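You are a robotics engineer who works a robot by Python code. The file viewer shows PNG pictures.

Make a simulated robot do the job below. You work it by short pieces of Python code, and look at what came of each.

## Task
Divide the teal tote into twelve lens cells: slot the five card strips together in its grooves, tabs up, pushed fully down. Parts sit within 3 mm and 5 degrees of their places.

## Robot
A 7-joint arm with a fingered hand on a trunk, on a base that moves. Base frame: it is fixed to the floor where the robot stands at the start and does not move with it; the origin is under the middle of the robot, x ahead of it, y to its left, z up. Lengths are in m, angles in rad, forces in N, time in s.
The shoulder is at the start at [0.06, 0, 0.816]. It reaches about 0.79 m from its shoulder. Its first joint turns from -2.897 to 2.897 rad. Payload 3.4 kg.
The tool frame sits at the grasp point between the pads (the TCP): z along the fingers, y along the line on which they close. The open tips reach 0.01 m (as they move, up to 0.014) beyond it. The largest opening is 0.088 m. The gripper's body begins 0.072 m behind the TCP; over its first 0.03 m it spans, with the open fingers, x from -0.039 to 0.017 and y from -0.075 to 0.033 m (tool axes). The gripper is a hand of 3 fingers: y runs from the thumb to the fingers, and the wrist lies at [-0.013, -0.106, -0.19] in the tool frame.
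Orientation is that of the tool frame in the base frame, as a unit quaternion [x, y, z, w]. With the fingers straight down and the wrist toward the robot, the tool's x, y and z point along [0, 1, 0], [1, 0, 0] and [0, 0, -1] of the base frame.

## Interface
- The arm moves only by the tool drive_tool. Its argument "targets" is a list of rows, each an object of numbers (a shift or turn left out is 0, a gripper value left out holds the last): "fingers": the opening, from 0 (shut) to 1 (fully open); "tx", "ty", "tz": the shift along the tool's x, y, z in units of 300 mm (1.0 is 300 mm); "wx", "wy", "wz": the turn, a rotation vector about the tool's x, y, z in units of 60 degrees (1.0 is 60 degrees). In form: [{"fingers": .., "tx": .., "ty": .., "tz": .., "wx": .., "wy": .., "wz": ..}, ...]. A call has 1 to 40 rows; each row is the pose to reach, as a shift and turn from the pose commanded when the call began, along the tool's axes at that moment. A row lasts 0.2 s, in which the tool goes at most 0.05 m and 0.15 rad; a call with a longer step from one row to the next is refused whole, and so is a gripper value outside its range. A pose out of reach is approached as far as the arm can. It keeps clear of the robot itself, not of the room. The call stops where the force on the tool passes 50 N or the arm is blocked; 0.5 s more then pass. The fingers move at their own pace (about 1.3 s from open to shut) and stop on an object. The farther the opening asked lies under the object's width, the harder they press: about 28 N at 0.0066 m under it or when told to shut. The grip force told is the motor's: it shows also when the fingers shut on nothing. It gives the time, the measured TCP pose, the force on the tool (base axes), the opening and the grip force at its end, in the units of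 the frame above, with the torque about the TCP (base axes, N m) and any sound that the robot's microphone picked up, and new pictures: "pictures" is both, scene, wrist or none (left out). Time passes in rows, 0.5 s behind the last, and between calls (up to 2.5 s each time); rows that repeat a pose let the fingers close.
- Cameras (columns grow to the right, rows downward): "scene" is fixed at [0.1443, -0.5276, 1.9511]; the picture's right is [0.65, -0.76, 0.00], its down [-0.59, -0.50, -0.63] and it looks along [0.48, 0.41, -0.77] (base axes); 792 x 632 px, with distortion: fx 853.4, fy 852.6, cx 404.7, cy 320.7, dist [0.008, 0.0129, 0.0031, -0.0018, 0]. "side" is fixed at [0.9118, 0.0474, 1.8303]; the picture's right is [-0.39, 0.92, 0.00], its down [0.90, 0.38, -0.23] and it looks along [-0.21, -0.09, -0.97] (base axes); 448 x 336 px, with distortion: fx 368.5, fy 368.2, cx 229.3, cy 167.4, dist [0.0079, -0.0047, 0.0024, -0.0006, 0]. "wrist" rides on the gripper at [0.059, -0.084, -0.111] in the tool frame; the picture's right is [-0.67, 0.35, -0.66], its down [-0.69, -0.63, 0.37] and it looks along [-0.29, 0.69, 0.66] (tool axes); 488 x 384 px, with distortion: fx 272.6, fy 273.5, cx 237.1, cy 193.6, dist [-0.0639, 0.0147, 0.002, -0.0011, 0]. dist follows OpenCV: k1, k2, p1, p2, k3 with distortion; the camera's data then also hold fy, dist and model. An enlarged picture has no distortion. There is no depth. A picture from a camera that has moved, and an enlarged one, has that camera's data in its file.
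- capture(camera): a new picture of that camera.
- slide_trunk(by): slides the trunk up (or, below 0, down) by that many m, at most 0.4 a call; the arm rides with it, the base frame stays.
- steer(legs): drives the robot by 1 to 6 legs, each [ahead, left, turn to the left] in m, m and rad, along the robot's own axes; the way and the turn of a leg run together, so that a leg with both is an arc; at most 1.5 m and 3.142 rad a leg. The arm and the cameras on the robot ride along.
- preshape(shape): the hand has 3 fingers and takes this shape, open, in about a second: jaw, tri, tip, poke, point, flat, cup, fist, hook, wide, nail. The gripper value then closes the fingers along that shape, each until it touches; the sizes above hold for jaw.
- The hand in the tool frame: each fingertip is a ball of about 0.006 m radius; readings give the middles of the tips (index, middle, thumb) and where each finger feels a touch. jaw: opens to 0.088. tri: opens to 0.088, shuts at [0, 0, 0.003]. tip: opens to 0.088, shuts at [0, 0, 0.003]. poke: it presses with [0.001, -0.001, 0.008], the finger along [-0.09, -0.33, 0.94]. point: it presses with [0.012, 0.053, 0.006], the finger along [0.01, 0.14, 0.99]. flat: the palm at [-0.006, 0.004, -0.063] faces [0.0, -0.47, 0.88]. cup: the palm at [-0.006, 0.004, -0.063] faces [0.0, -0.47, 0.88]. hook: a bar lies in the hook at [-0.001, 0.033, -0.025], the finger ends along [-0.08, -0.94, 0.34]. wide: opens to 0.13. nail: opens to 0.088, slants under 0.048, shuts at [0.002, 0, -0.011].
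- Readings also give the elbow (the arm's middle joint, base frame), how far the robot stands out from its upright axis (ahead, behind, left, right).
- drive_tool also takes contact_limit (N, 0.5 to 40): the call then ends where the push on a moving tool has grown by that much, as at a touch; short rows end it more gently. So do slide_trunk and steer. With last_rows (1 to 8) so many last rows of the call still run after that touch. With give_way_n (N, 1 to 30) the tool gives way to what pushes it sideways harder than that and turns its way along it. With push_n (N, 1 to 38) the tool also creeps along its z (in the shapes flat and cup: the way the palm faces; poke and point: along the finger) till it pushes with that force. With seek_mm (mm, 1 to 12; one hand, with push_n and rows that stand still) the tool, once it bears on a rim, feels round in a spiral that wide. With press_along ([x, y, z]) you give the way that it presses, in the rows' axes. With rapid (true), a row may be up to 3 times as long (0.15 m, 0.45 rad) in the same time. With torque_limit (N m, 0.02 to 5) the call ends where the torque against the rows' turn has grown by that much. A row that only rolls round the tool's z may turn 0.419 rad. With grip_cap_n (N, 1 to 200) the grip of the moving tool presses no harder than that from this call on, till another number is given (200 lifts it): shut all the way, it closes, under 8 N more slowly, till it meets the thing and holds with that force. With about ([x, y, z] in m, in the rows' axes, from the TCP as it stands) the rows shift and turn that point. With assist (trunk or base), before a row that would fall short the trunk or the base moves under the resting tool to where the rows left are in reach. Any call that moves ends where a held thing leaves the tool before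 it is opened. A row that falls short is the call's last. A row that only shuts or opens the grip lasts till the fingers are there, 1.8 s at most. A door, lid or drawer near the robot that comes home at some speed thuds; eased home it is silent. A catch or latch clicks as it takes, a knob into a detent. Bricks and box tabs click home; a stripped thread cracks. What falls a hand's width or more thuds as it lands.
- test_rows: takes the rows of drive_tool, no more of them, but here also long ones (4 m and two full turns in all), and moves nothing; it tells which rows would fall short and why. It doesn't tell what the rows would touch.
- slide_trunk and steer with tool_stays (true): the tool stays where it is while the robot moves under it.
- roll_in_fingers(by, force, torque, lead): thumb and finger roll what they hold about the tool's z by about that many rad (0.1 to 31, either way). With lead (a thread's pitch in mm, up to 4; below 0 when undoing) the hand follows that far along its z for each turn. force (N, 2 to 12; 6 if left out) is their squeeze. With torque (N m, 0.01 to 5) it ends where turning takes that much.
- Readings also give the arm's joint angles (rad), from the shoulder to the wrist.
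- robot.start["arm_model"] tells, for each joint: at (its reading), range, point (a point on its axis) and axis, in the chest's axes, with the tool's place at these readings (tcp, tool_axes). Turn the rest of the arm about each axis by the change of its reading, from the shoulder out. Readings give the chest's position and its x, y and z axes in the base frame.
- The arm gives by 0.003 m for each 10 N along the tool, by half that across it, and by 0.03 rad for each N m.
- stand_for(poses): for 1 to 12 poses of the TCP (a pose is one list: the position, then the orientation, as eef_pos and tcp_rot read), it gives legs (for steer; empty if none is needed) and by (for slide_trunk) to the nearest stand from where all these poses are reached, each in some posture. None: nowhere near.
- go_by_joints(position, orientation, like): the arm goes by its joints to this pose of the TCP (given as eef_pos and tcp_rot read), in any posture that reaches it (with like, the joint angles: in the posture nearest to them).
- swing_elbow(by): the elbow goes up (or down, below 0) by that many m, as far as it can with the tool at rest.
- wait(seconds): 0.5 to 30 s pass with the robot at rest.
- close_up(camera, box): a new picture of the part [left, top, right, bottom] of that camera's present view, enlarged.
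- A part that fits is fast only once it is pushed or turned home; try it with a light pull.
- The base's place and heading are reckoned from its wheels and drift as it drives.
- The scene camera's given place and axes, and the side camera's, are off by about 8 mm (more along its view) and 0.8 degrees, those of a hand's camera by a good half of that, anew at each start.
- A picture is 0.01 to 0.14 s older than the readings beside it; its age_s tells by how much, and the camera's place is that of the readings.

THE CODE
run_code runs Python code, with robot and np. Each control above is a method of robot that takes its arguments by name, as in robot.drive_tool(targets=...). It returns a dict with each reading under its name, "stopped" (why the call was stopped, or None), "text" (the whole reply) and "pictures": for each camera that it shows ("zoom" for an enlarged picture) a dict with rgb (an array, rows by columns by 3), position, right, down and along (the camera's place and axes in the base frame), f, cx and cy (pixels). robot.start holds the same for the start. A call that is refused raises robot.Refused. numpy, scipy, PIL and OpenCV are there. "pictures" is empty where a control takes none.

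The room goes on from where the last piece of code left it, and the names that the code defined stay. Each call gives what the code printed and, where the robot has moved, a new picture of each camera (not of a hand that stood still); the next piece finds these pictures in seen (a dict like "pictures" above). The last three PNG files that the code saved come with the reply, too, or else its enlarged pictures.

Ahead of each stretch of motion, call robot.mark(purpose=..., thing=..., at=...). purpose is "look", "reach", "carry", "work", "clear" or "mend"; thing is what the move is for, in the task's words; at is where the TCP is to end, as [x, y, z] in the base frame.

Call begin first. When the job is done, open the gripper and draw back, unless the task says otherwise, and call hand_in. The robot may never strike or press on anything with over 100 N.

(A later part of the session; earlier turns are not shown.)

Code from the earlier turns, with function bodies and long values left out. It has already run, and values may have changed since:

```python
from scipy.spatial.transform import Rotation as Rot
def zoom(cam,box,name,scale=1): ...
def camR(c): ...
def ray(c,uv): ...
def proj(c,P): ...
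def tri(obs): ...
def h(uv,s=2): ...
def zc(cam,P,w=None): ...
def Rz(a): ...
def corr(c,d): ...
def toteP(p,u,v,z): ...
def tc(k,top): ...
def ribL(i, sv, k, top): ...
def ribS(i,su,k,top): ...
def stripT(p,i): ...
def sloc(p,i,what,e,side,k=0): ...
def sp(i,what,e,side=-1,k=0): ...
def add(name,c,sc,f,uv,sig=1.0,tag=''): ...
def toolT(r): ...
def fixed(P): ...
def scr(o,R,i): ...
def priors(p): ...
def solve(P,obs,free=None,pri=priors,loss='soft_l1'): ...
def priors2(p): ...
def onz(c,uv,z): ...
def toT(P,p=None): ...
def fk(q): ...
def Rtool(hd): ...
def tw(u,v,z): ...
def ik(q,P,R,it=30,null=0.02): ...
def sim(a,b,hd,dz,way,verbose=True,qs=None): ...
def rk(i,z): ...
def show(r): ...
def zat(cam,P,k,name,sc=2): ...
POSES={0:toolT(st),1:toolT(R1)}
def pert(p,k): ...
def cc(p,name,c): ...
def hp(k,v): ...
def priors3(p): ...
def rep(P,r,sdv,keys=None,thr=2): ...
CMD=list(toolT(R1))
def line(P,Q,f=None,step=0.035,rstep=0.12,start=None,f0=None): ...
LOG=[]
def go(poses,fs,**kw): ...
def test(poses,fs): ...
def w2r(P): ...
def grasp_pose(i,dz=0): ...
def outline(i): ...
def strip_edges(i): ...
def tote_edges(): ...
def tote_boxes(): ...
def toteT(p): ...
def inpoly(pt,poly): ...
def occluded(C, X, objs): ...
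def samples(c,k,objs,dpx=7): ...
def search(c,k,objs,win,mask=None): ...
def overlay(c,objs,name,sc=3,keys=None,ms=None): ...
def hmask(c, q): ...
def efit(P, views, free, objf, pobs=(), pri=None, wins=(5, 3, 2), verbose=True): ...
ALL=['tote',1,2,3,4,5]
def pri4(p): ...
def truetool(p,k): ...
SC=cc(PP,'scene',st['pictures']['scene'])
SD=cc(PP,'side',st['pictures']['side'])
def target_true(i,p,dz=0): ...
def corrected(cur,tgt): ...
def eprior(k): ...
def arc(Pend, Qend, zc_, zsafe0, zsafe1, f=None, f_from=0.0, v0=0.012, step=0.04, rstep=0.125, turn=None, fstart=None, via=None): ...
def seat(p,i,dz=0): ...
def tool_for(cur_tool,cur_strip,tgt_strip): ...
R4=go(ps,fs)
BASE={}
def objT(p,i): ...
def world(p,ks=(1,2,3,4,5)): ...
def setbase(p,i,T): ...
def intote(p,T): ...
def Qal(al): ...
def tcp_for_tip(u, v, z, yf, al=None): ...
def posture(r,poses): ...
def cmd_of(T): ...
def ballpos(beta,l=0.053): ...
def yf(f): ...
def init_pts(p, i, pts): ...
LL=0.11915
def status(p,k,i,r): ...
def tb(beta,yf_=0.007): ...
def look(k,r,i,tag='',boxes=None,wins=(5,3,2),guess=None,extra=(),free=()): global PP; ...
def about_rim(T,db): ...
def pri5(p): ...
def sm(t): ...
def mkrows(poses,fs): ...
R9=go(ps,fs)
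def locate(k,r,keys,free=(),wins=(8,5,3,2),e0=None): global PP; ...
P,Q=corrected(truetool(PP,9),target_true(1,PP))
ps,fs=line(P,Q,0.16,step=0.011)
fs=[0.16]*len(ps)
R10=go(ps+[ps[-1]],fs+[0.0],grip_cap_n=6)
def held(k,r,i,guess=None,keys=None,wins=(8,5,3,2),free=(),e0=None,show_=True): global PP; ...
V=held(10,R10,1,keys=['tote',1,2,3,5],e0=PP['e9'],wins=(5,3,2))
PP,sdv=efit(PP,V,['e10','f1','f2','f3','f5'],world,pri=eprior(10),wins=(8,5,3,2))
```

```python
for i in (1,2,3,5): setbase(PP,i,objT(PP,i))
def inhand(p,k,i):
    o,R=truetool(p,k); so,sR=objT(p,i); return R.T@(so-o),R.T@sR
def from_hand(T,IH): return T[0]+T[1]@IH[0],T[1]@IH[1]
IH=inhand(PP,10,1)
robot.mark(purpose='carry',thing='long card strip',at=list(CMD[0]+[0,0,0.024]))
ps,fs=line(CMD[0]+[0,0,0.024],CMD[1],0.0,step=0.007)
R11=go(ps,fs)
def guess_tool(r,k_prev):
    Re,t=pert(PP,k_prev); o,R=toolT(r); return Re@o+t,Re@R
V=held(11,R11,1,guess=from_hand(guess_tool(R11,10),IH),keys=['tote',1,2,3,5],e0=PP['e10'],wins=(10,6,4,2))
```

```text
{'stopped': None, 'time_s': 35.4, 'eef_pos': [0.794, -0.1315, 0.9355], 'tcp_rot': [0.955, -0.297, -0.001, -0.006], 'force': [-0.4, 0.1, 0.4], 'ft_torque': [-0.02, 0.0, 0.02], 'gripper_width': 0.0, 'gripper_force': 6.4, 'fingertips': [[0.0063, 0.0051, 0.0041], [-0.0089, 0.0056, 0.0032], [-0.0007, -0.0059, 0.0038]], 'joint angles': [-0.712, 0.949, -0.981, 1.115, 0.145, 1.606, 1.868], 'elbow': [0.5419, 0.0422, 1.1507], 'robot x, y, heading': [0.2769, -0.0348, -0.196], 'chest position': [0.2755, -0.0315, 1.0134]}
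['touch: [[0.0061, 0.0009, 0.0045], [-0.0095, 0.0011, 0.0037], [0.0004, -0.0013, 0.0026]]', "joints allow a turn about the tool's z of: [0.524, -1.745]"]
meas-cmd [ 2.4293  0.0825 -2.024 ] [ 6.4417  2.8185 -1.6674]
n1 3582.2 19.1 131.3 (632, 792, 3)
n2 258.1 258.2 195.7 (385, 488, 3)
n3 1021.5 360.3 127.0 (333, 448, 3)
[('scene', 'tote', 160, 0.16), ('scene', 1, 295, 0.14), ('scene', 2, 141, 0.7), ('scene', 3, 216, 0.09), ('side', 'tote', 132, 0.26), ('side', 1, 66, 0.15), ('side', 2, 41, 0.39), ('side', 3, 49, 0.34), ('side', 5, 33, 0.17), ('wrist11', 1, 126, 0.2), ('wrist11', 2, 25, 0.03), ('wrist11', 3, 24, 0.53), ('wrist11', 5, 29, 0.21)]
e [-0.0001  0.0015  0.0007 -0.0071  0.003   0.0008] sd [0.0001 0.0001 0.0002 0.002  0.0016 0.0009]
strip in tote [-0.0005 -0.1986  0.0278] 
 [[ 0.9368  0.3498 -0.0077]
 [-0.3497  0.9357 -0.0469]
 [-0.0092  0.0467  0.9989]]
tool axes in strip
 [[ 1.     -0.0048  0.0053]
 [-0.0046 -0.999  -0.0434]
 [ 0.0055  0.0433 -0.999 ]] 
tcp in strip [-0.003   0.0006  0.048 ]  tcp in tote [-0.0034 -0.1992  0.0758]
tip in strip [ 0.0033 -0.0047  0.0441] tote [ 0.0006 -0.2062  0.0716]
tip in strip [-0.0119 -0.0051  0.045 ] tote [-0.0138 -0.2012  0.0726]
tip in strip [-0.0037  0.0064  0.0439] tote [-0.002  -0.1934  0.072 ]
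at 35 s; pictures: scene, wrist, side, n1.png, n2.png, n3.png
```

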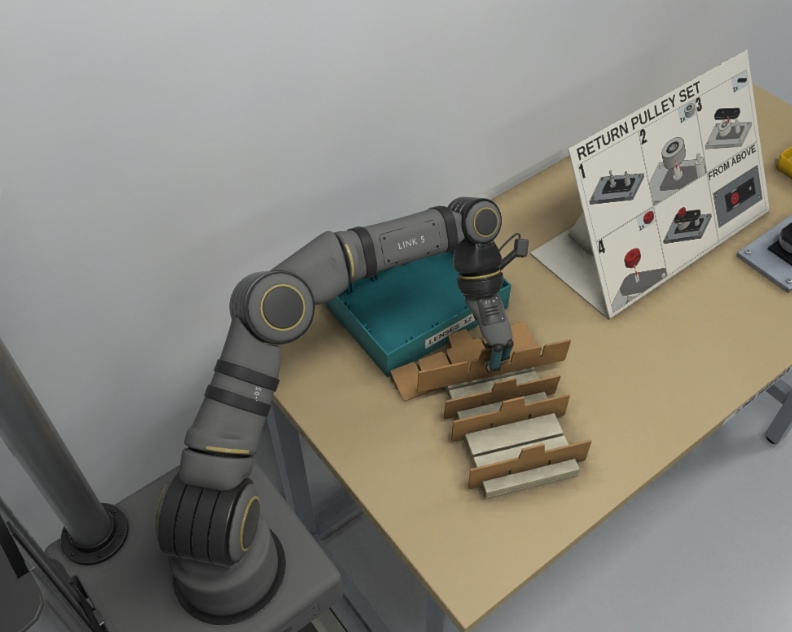

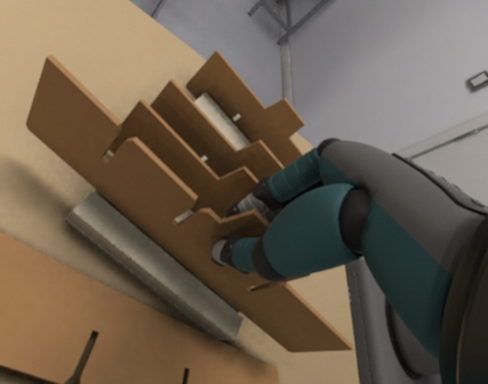

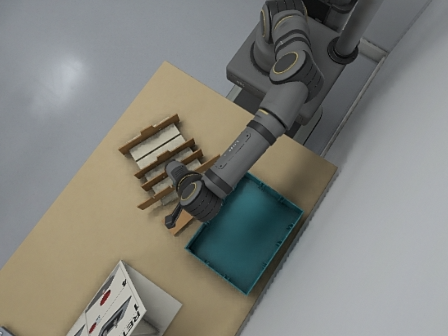

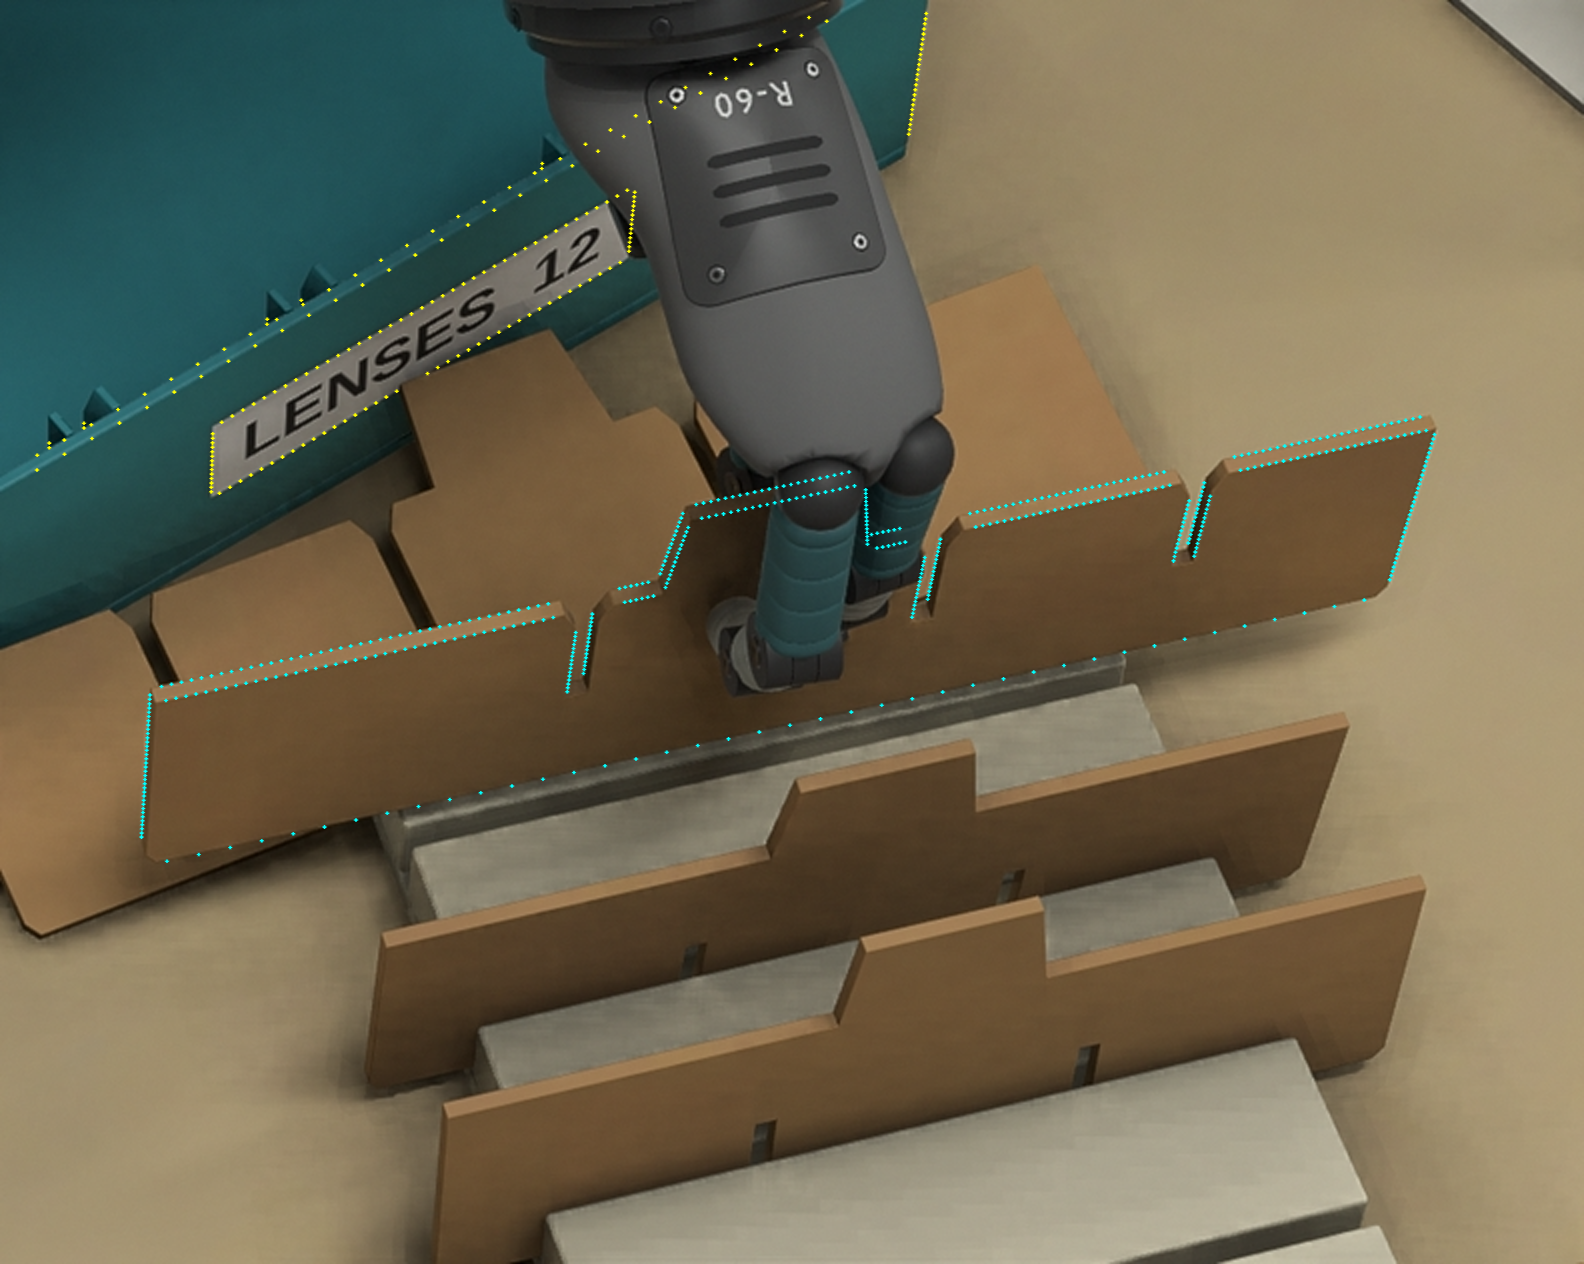

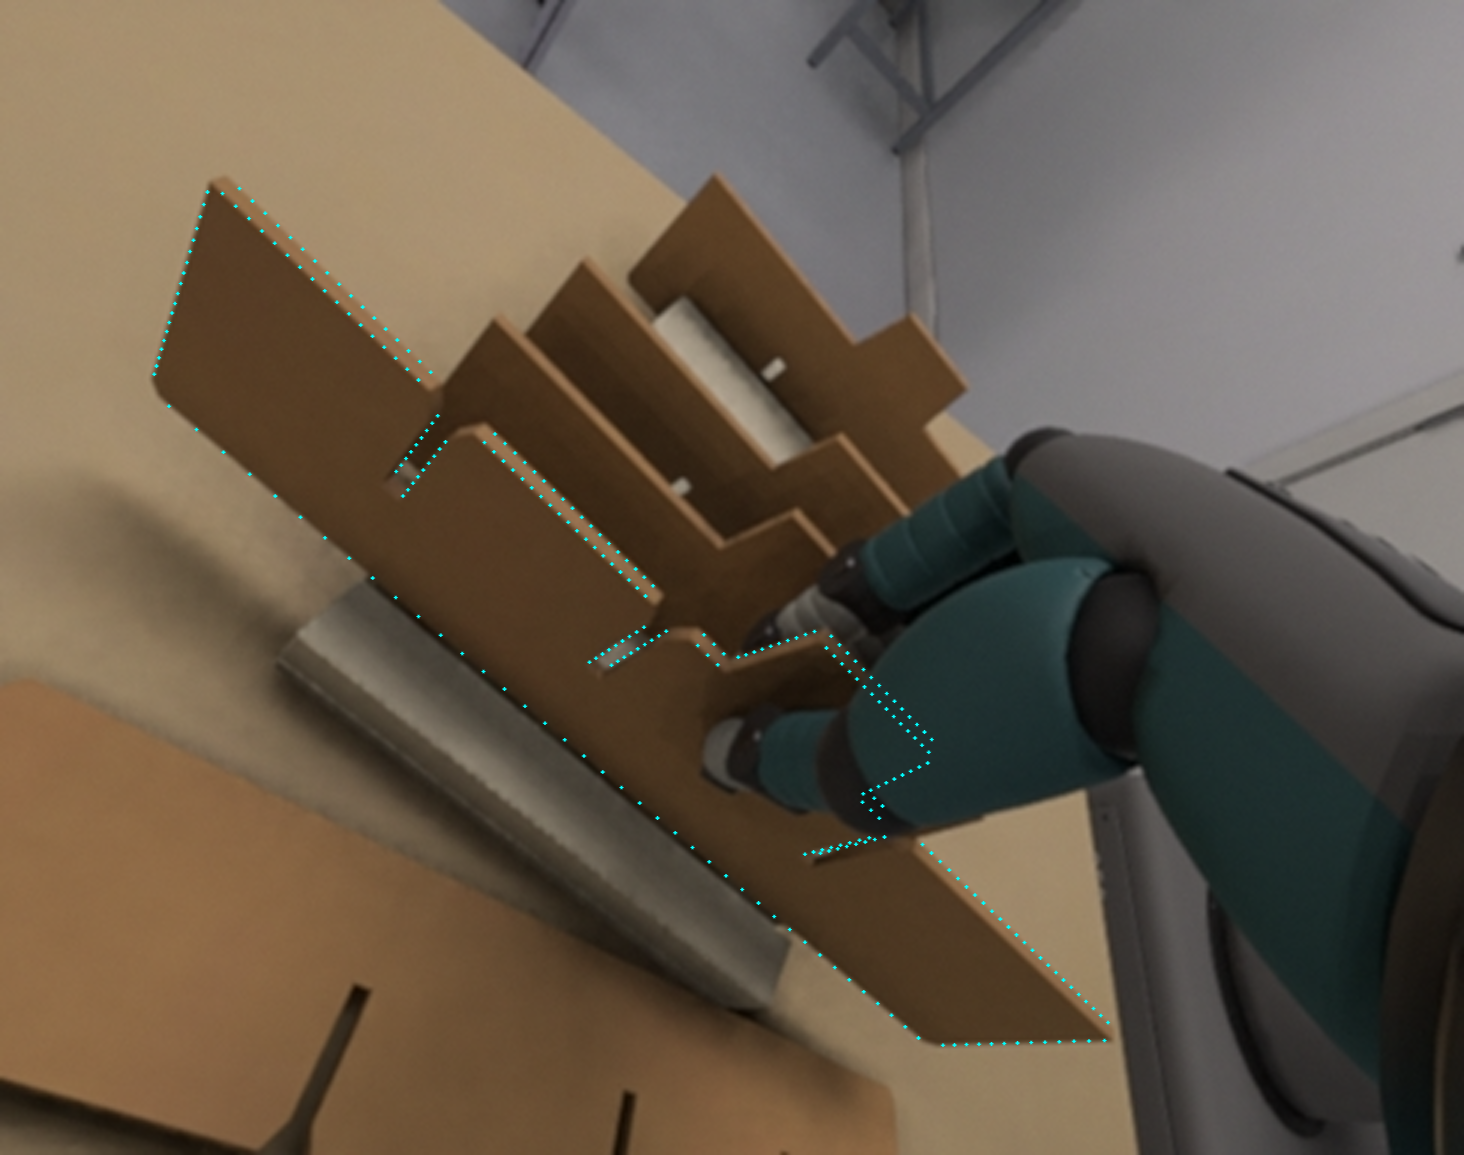

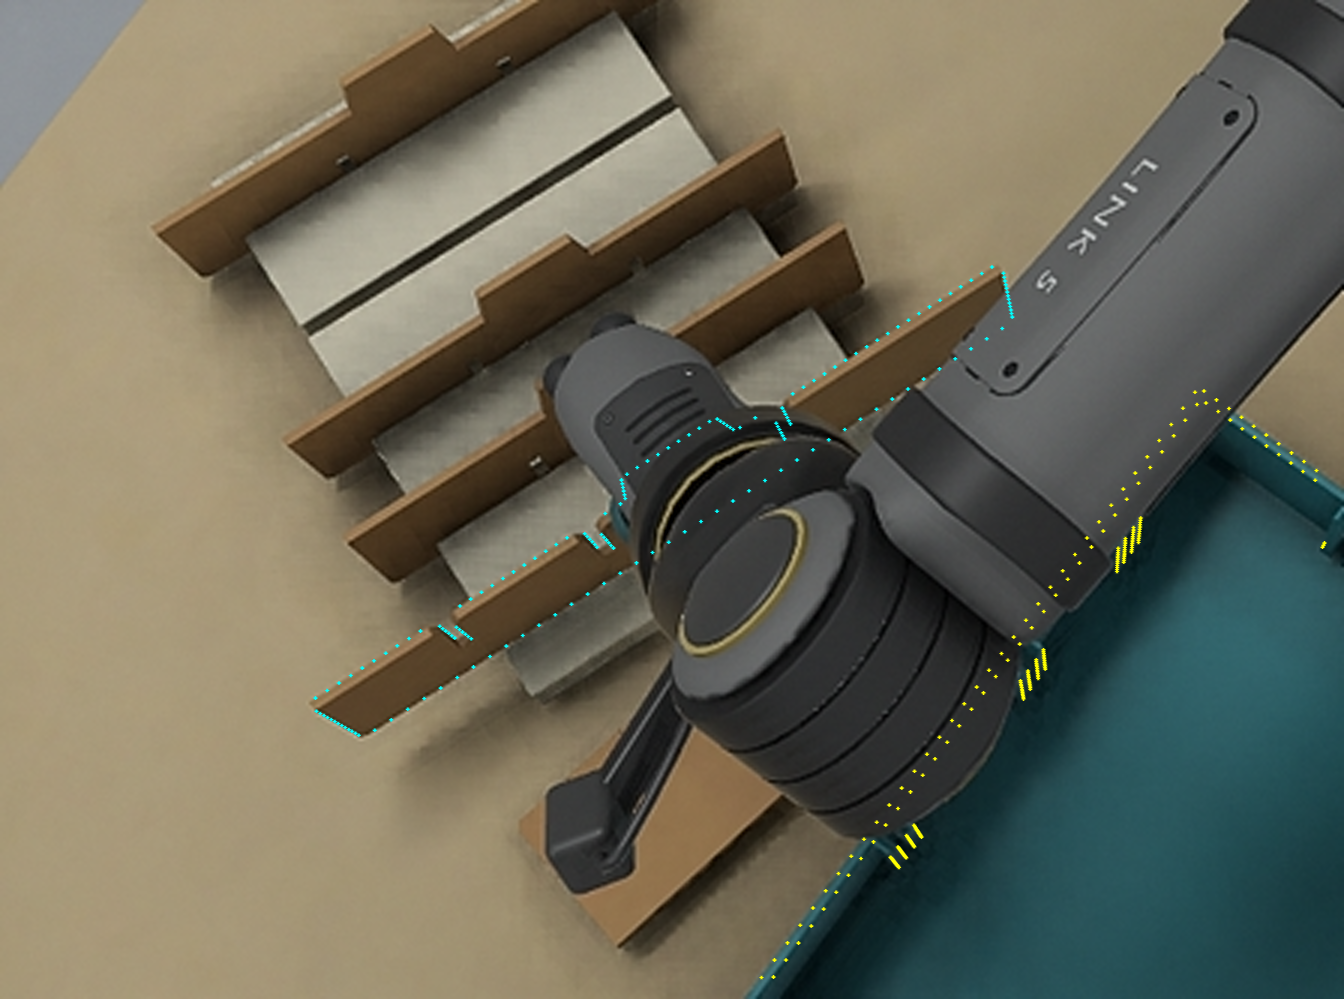

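```python
r=robot.wait(seconds=3); show(r); R12=r
V=held(12,R12,1,keys=['tote',1,2,3,5],e0=PP['e11'],wins=(10,6,4,2))
```

```text
{'stopped': None, 'time_s': 38.4, 'eef_pos': [0.7941, -0.1315, 0.9356], 'tcp_rot': [0.955, -0.296, -0.001, -0.006], 'force': [0.1, 0.1, -0.1], 'ft_torque': [0.01, 0.0, 0.02], 'gripper_width': 0.0, 'gripper_force': 6.4, 'fingertips': [[0.0063, 0.0051, 0.0041], [-0.0089, 0.0056, 0.0032], [-0.0007, -0.0059, 0.0038]], 'joint angles': [-0.712, 0.949, -0.981, 1.115, 0.143, 1.606, 1.868], 'elbow': [0.5419, 0.0422, 1.1507], 'robot x, y, heading': [0.2769, -0.0348, -0.196], 'chest position': [0.2755, -0.0315, 1.0134]}
['mean force: [0.1, -0.02, -0.29]', 'touch: [[0.0056, 0.0013, 0.0039], [-0.0106, 0.0009, 0.0027], [0.0008, -0.0018, 0.003]]']
n1 3580.6 20.8 132.6 (632, 792, 3)
n2 258.1 258.2 195.7 (385, 488, 3)
n3 1021.5 359.5 127.0 (333, 448, 3)
[('scene', 'tote', 160, 0.15), ('scene', 1, 295, 0.14), ('scene', 2, 141, 0.68), ('scene', 3, 216, 0.12), ('side', 'tote', 141, 0.34), ('side', 1, 66, 0.14), ('side', 2, 41, 0.39), ('side', 3, 49, 0.35), ('side', 5, 33, 0.16), ('wrist12', 1, 127, 0.21), ('wrist12', 2, 26, 0.08), ('wrist12', 3, 24, 0.55), ('wrist12', 5, 31, 0.25)]
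e [-0.0002  0.0013  0.001  -0.0072  0.0031  0.0007] sd [0.0001 0.0001 0.0002 0.002  0.0016 0.0009]
strip in tote [-0.0004 -0.1988  0.0282] 
 [[ 0.9368  0.3498 -0.0076]
 [-0.3497  0.9357 -0.0472]
 [-0.0094  0.0469  0.9989]]
tool axes in strip
 [[ 1.     -0.0031  0.0054]
 [-0.0028 -0.999  -0.0437]
 [ 0.0055  0.0437 -0.999 ]] 
tcp in strip [-0.003   0.0007  0.048 ]  tcp in tote [-0.0034 -0.1993  0.0762]
tip in strip [ 0.0033 -0.0046  0.0441] tote [ 0.0007 -0.2063  0.072 ]
tip in strip [-0.0119 -0.005   0.045 ] tote [-0.0137 -0.2014  0.073 ]
tip in strip [-0.0037  0.0064  0.0439] tote [-0.002  -0.1936  0.0724]
at 38 s; pictures: scene, wrist, side, n1.png, n2.png, n3.png
```

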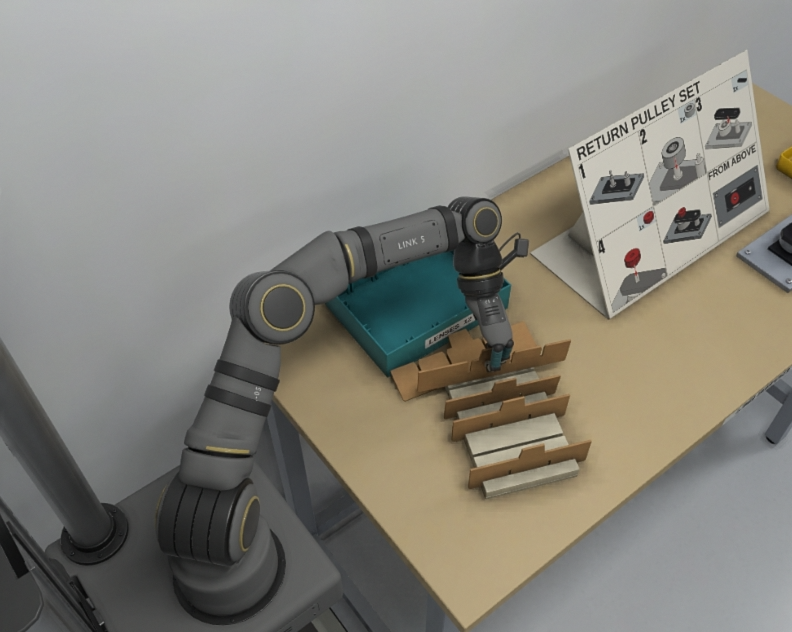

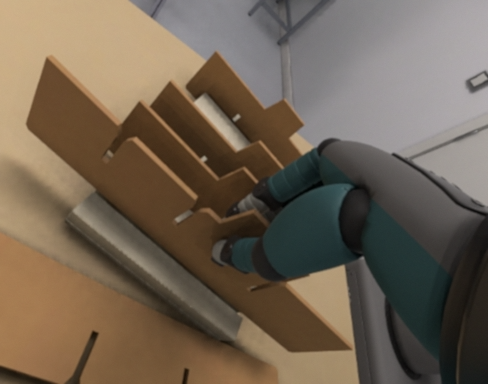

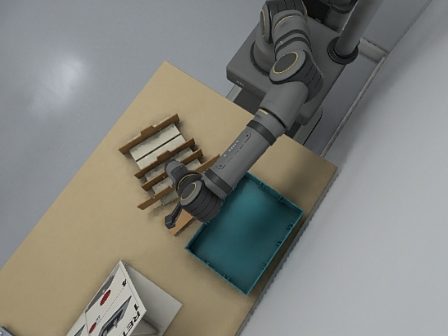

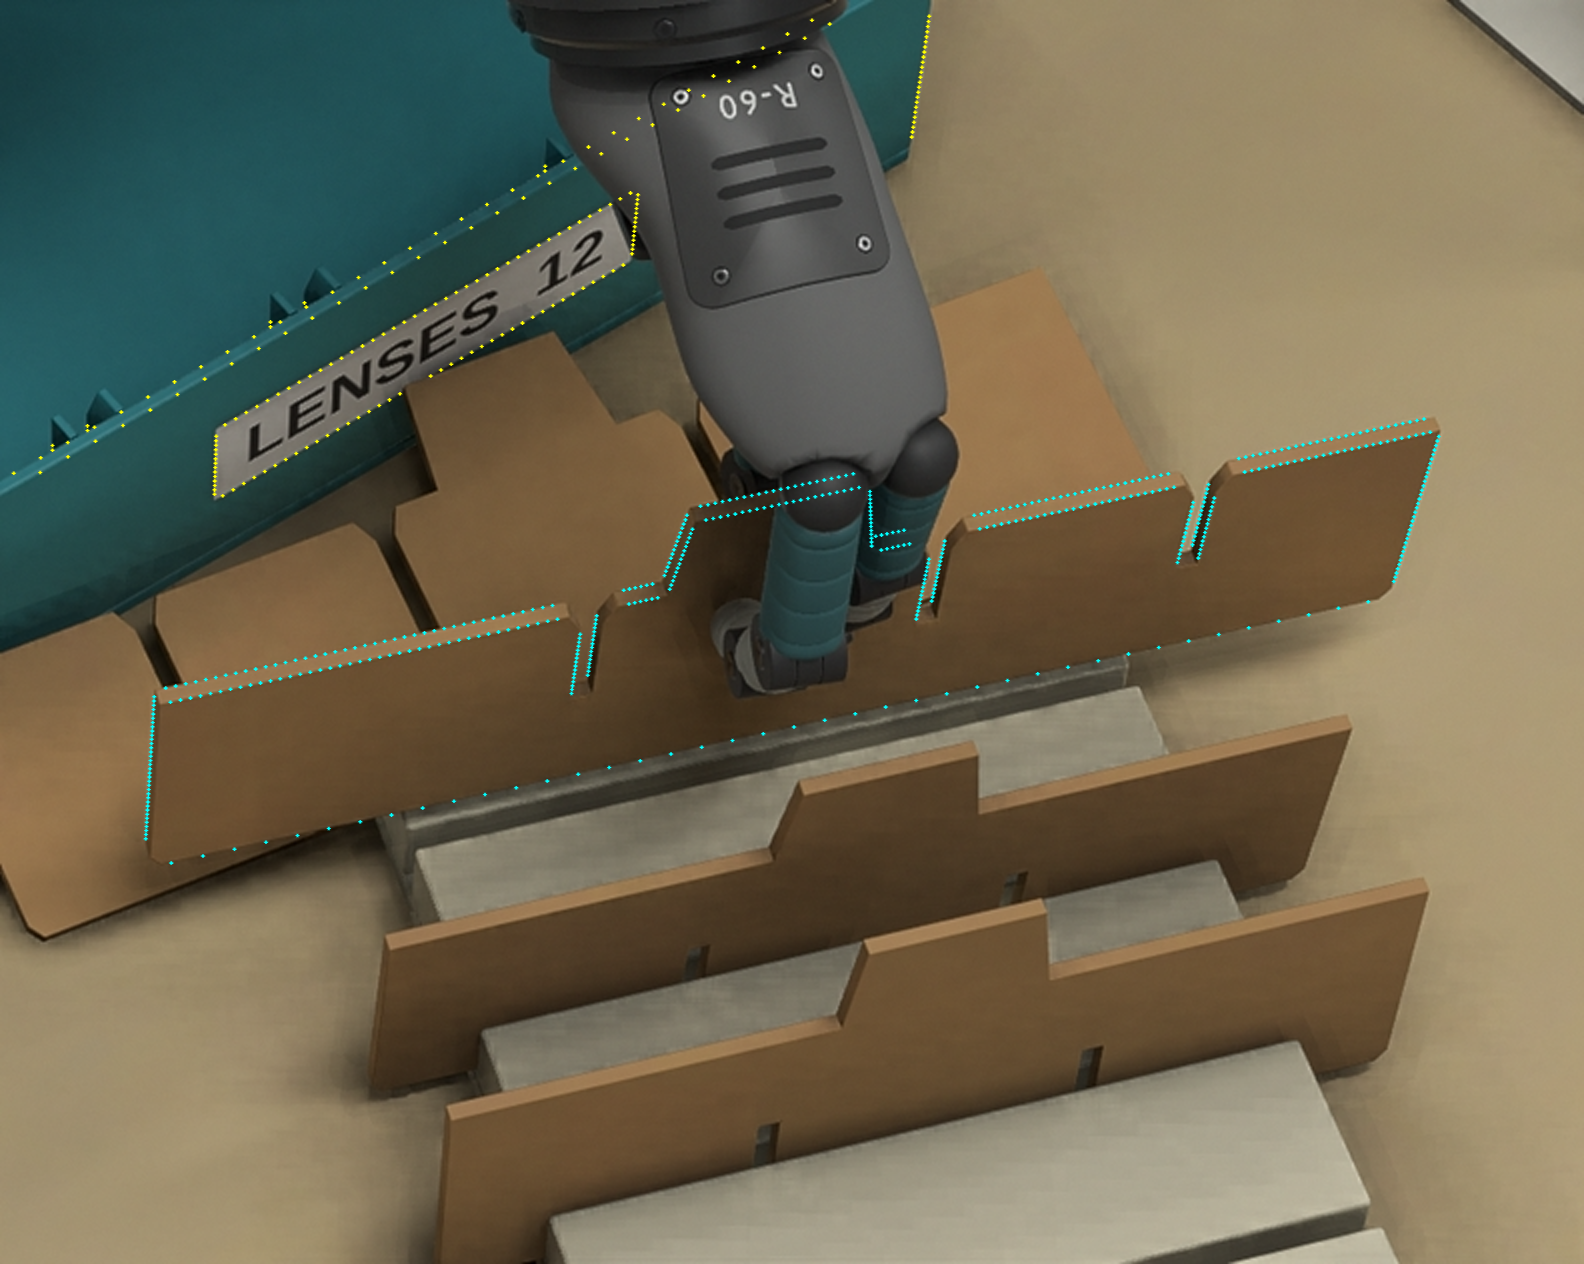

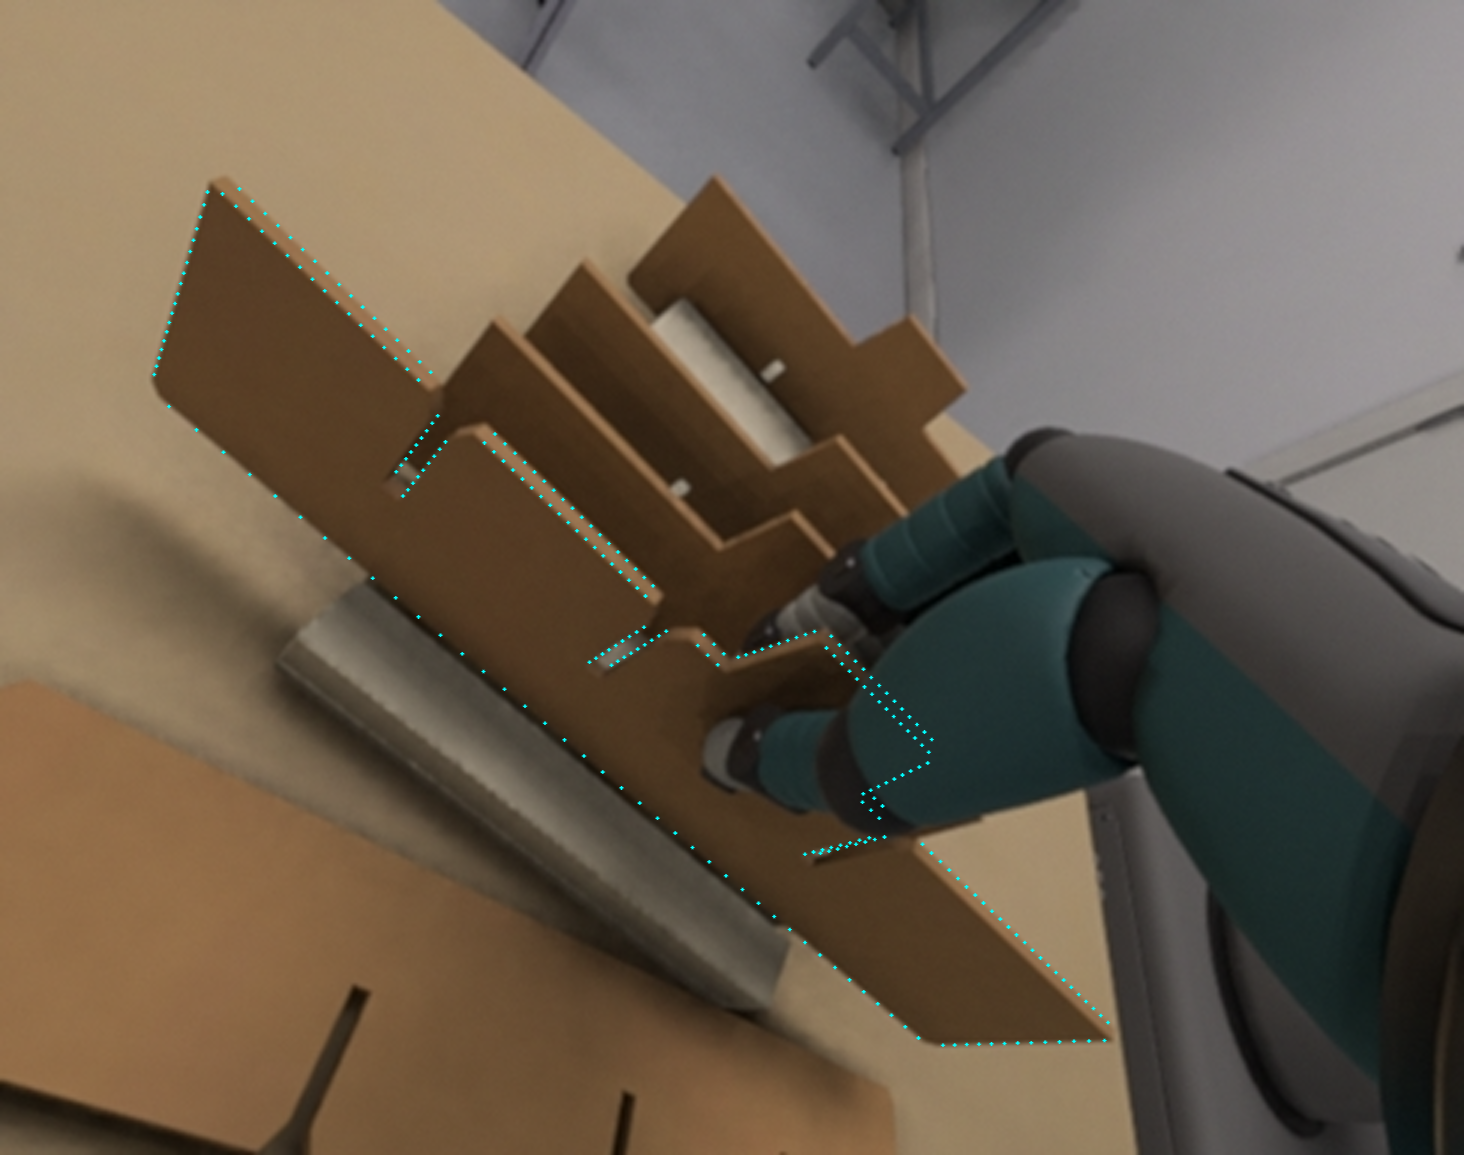

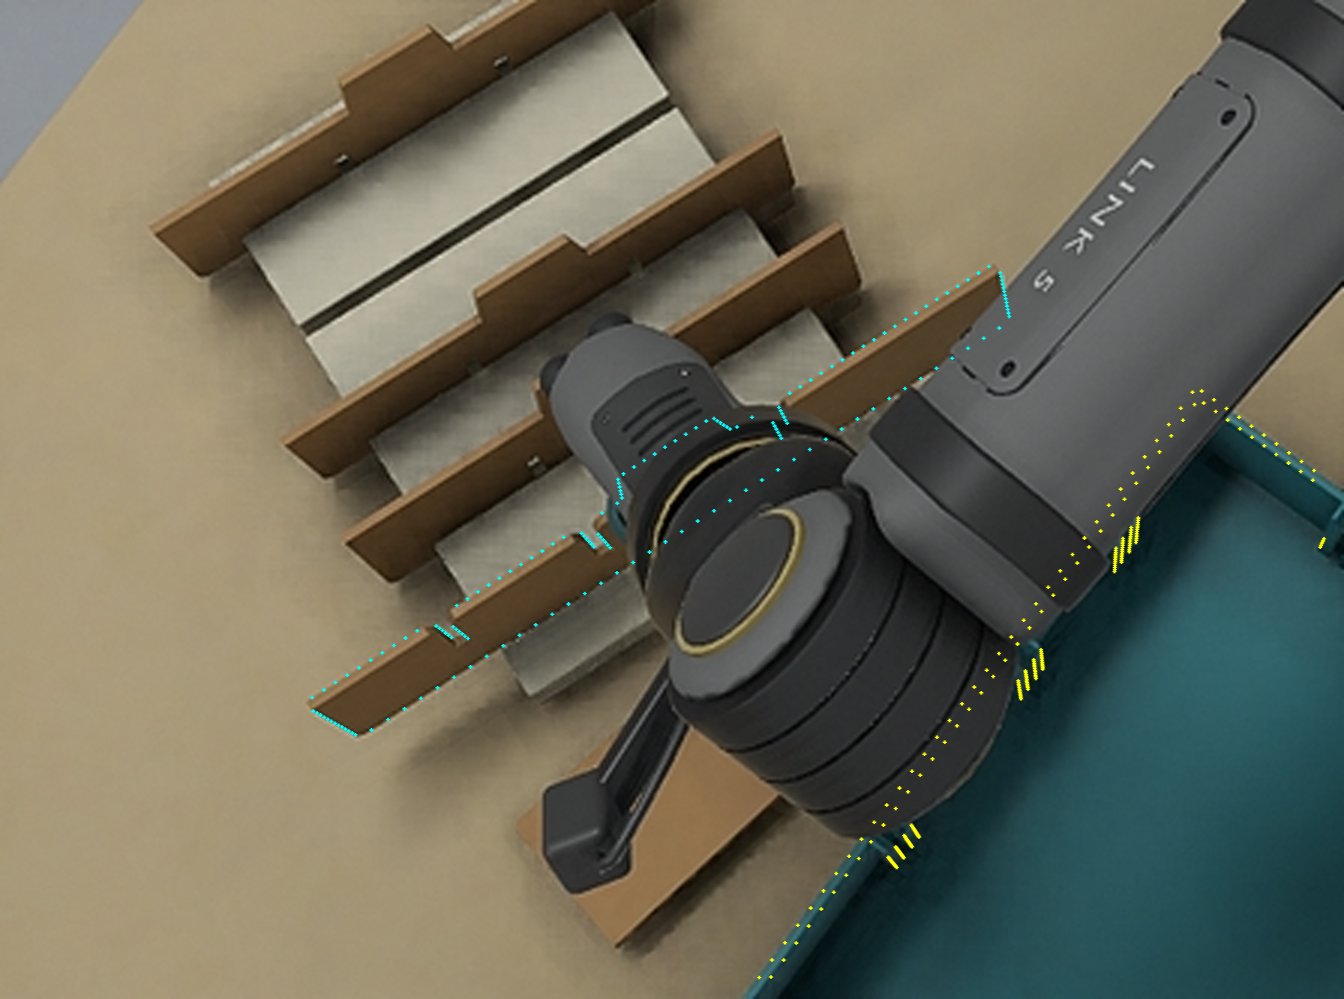

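```python
setbase(PP,1,objT(PP,1)); IH=inhand(PP,12,1)
cur=truetool(PP,12)
Tt=tool_for(cur,objT(PP,1),seat(PP,1,0.0635))
# command offset as measured earlier over the tote (pose 4)
c4=LOG[[id(l[0]) for l in LOG].index(id(R4))][1]; t4=truetool(PP,4); OFF4=(c4[0]-t4[0],c4[1]@t4[1].T); print(OFF4[0],Rot.from_matrix(OFF4[1]).as_rotvec(), CMD[0]-cur[0],Rot.from_matrix(CMD[1]@cur[1].T).as_rotvec())
P,Q=Tt[0]+OFF4[0],OFF4[1]@Tt[1]
z0=CMD[0][2]
ps,fs=arc(P,Q,z0+0.078,z0+0.064,z0+0.056,v0=0.008,step=0.03,rstep=0.13,turn=+1)
print(len(ps)); test(ps,fs)
for T in ps[::3]:
    so,sR=from_hand(T,IH); print(toT(so+sR@[LL,0,0],PP),toT(so+sR@[-LL,0,0],PP))
posture(R12,ps[::2])
```

```text
[ 0.0023 -0.003   0.0007] [-0.0046  0.0004 -0.0023] [-0.0017 -0.0016  0.0009] [ 0.0007 -0.0059 -0.0008]
32
every row is in reach
fingertips at the last pose, as now bent (base frame): [[0.853, 0.095, 0.971], [0.867, 0.092, 0.972], [0.856, 0.083, 0.972]]
[ 0.1102 -0.2423  0.0389] [-0.113  -0.1588  0.0401]
[ 0.1133 -0.2284  0.0966] [-0.1156 -0.1622  0.0973]
[ 0.1183 -0.1559  0.1031] [-0.1186 -0.1815  0.1017]
[ 0.1052 -0.0855  0.1068] [-0.1043 -0.199   0.1033]
[ 0.0761 -0.0239  0.109 ] [-0.0747 -0.2084  0.104 ]
[0.0355 0.0235 0.1101] [-0.0341 -0.2043  0.1042]
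[-0.0104  0.0534  0.1098] [ 0.0117 -0.1838  0.104 ]
[-0.0544  0.0652  0.1079] [ 0.056  -0.1459  0.1029]
[-0.0899  0.0608  0.1042] [ 0.0923 -0.0927  0.1006]
[-0.1114  0.0447  0.0979] [ 0.1155 -0.0282  0.0963]
[-0.1161  0.0277  0.0771] [0.1222 0.0272 0.0773]
[-0.73  0.93 -0.99  1.12  0.13  1.62  1.86] 0.0000 elbow [-0.292 -0.092  0.294] wrist [ 0.02  -0.099  0.278] 0.521
[-0.7   0.9  -1.01  1.02  0.11  1.72  1.83] 0.0000 elbow [-0.292 -0.101  0.302] wrist [ 0.02  -0.099  0.32 ] 0.532
[-0.79  0.81 -1.02  1.1   0.03  1.62  1.69] 0.0000 elbow [-0.313 -0.095  0.32 ] wrist [-0.001 -0.083  0.338] 0.523
[-0.92  0.71 -1.02  1.25 -0.05  1.44  1.55] 0.0000 elbow [-0.341 -0.091  0.339] wrist [-0.029 -0.068  0.341] 0.504
[-1.02  0.61 -1.02  1.39 -0.12  1.26  1.42] 0.0000 elbow [-0.365 -0.096  0.357] wrist [-0.055 -0.062  0.342] 0.484
[-1.1   0.5  -1.01  1.5  -0.19  1.09  1.27] 0.0000 elbow [-0.384 -0.108  0.373] wrist [-0.077 -0.061  0.343] 0.466
[-1.14  0.4  -0.98  1.59 -0.24  0.94  1.11] 0.0000 elbow [-0.398 -0.126  0.386] wrist [-0.094 -0.066  0.344] 0.450
[-1.12  0.31 -0.92  1.66 -0.24  0.8   0.9 ] 0.0000 elbow [-0.406 -0.145  0.395] wrist [-0.105 -0.075  0.343] 0.437
[-1.04  0.24 -0.82  1.7  -0.16  0.68  0.61] 0.0000 elbow [-0.407 -0.161  0.4  ] wrist [-0.109 -0.086  0.343] 0.430
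[-0.9   0.22 -0.69  1.71  0.04  0.61  0.21] 0.0000 elbow [-0.404 -0.171  0.402] wrist [-0.106 -0.097  0.342] 0.429
[-0.73  0.23 -0.54  1.68  0.31  0.61 -0.24] 0.0000 elbow [-0.395 -0.176  0.4  ] wrist [-0.096 -0.107  0.341] 0.434
[-0.58  0.28 -0.41  1.61  0.55  0.7  -0.66] 0.0000 elbow [-0.379 -0.177  0.395] wrist [-0.079 -0.114  0.339] 0.447
[-0.47  0.35 -0.32  1.5   0.7   0.84 -0.97] 0.0000 elbow [-0.359 -0.174  0.386] wrist [-0.056 -0.115  0.336] 0.465
[-0.39  0.46 -0.25  1.36  0.77  1.01 -1.21] 0.0000 elbow [-0.334 -0.171  0.372] wrist [-0.03  -0.11   0.333] 0.488
[-0.34  0.6  -0.19  1.16  0.8   1.19 -1.38] 0.0000 elbow [-0.306 -0.165  0.35 ] wrist [-0.001 -0.099  0.328] 0.515
[-0.32  0.71 -0.15  1.03  0.8   1.3  -1.49] 0.0000 elbow [-0.284 -0.16   0.328] wrist [ 0.019 -0.086  0.311] 0.532
at 38 s; pictures: scene, wrist, side
```

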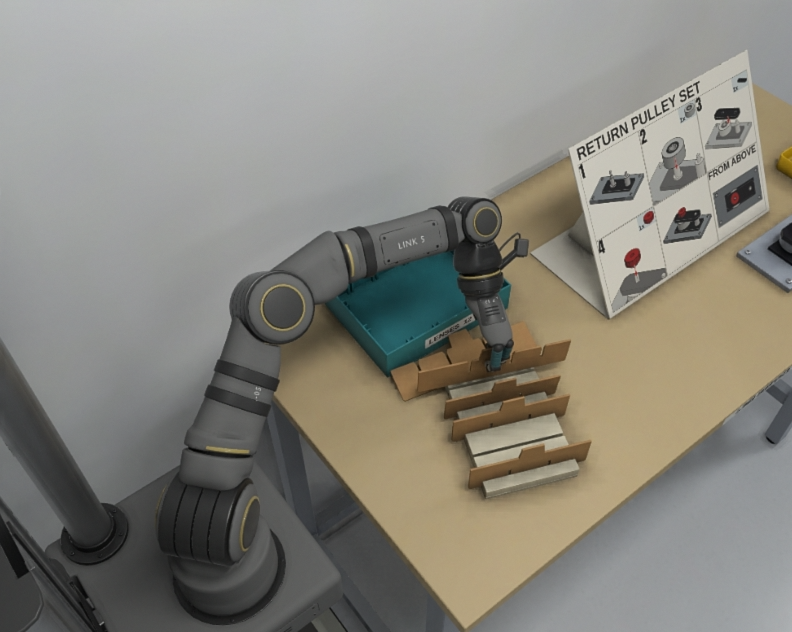

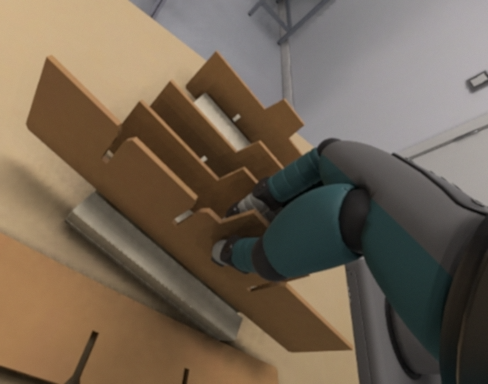

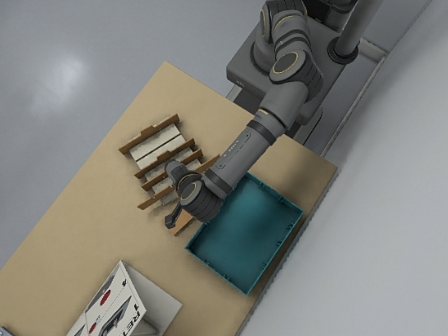

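```python
robot.mark(purpose='carry',thing='long card strip',at=list(P-[0,0,0.0635]))
R13=go(ps,fs)
V=held(13,R13,1,guess=from_hand(guess_tool(R13,4),IH),keys=['tote',1],e0=PP['e4'],wins=(10,6,4,2))
def gap(p,i):
    so,sR=objT(p,i); o,R=seat(p,i); L=0.11915 if i in(1,4) else 0.08915
    print('ends vs seat (mm; along, across, up):',[np.round(1000*(R.T@(so+sR@[e*L,0,0]-o)-[e*L,0,0]),1) for e in(-1,1)],'rot (mrad)',np.round(1000*Rot.from_matrix(R.T@sR).as_rotvec(),1))
gap(PP,1)
```

```text
{'stopped': None, 'time_s': 45.3, 'eef_pos': [0.8572, 0.0886, 0.9742], 'tcp_rot': [0.122, 0.992, 0.02, 0.0], 'force': [-0.3, -0.1, 0.1], 'ft_torque': [-0.03, 0.02, 0.0], 'gripper_width': 0.0, 'gripper_force': 5.8, 'fingertips': [[0.0047, 0.0055, 0.0027], [-0.0089, 0.0056, 0.0032], [-0.0007, -0.0059, 0.0038]], 'joint angles': [-0.307, 0.728, -0.136, 1.031, 0.791, 1.283, -1.503], 'elbow': [0.5317, -0.0247, 1.1869], 'robot x, y, heading': [0.2769, -0.0348, -0.196], 'chest position': [0.2748, -0.0315, 1.0131]}
['touch: [[0.0046, 0.0012, 0.0035], [-0.0095, 0.0016, 0.0028], [0.0006, -0.0009, 0.0028]]', "joints allow a turn about the tool's z of: [2.793, -0.349]"]
meas-cmd [ 1.01    1.0153 -1.468 ] [ 0.5701 -0.0726  0.6924]
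n1 3575.7 385.7 589.5 (632, 792, 3)
n2 258.1 258.2 195.7 (385, 488, 3)
n3 1024.3 151.9 -25.8 (333, 448, 3)
[('scene', 'tote', 272, 0.27), ('scene', 1, 27, 0.11), ('side', 'tote', 445, 0.27), ('side', 1, 77, 0.15), ('wrist13', 'tote', 114, 0.33), ('wrist13', 1, 128, 0.12)]
e [-0.0004  0.0004  0.0008  0.0024 -0.0045  0.0014] sd [0.0002 0.0001 0.0003 0.0036 0.0037 0.0015]
strip in tote [0.0032 0.0277 0.0681] 
 [[-0.9999  0.0035  0.0146]
 [-0.0034 -1.      0.0052]
 [ 0.0146  0.0052  0.9999]]
tool axes in strip
 [[ 0.9999 -0.006  -0.0138]
 [-0.0066 -0.9988 -0.0483]
 [-0.0134  0.0484 -0.9987]] 
tcp in strip [-0.0017 -0.0005  0.0464]  tcp in tote [0.0056 0.0285 0.1145]
tip in strip [ 0.003  -0.0062  0.0439] tote [0.0009 0.0341 0.1121]
tip in strip [-0.0106 -0.0062  0.0436] tote [0.0145 0.0342 0.1116]
tip in strip [-0.0024  0.0052  0.0424] tote [0.0063 0.0227 0.1105]
ends vs seat (mm; along, across, up): [array([-3.2,  1.9, 63.4]), array([-3.3,  2.7, 66.9])] rot (mrad) [  5.2 -14.6   3.4]
at 45 s; pictures: scene, wrist, side, n1.png, n2.png, n3.png
```

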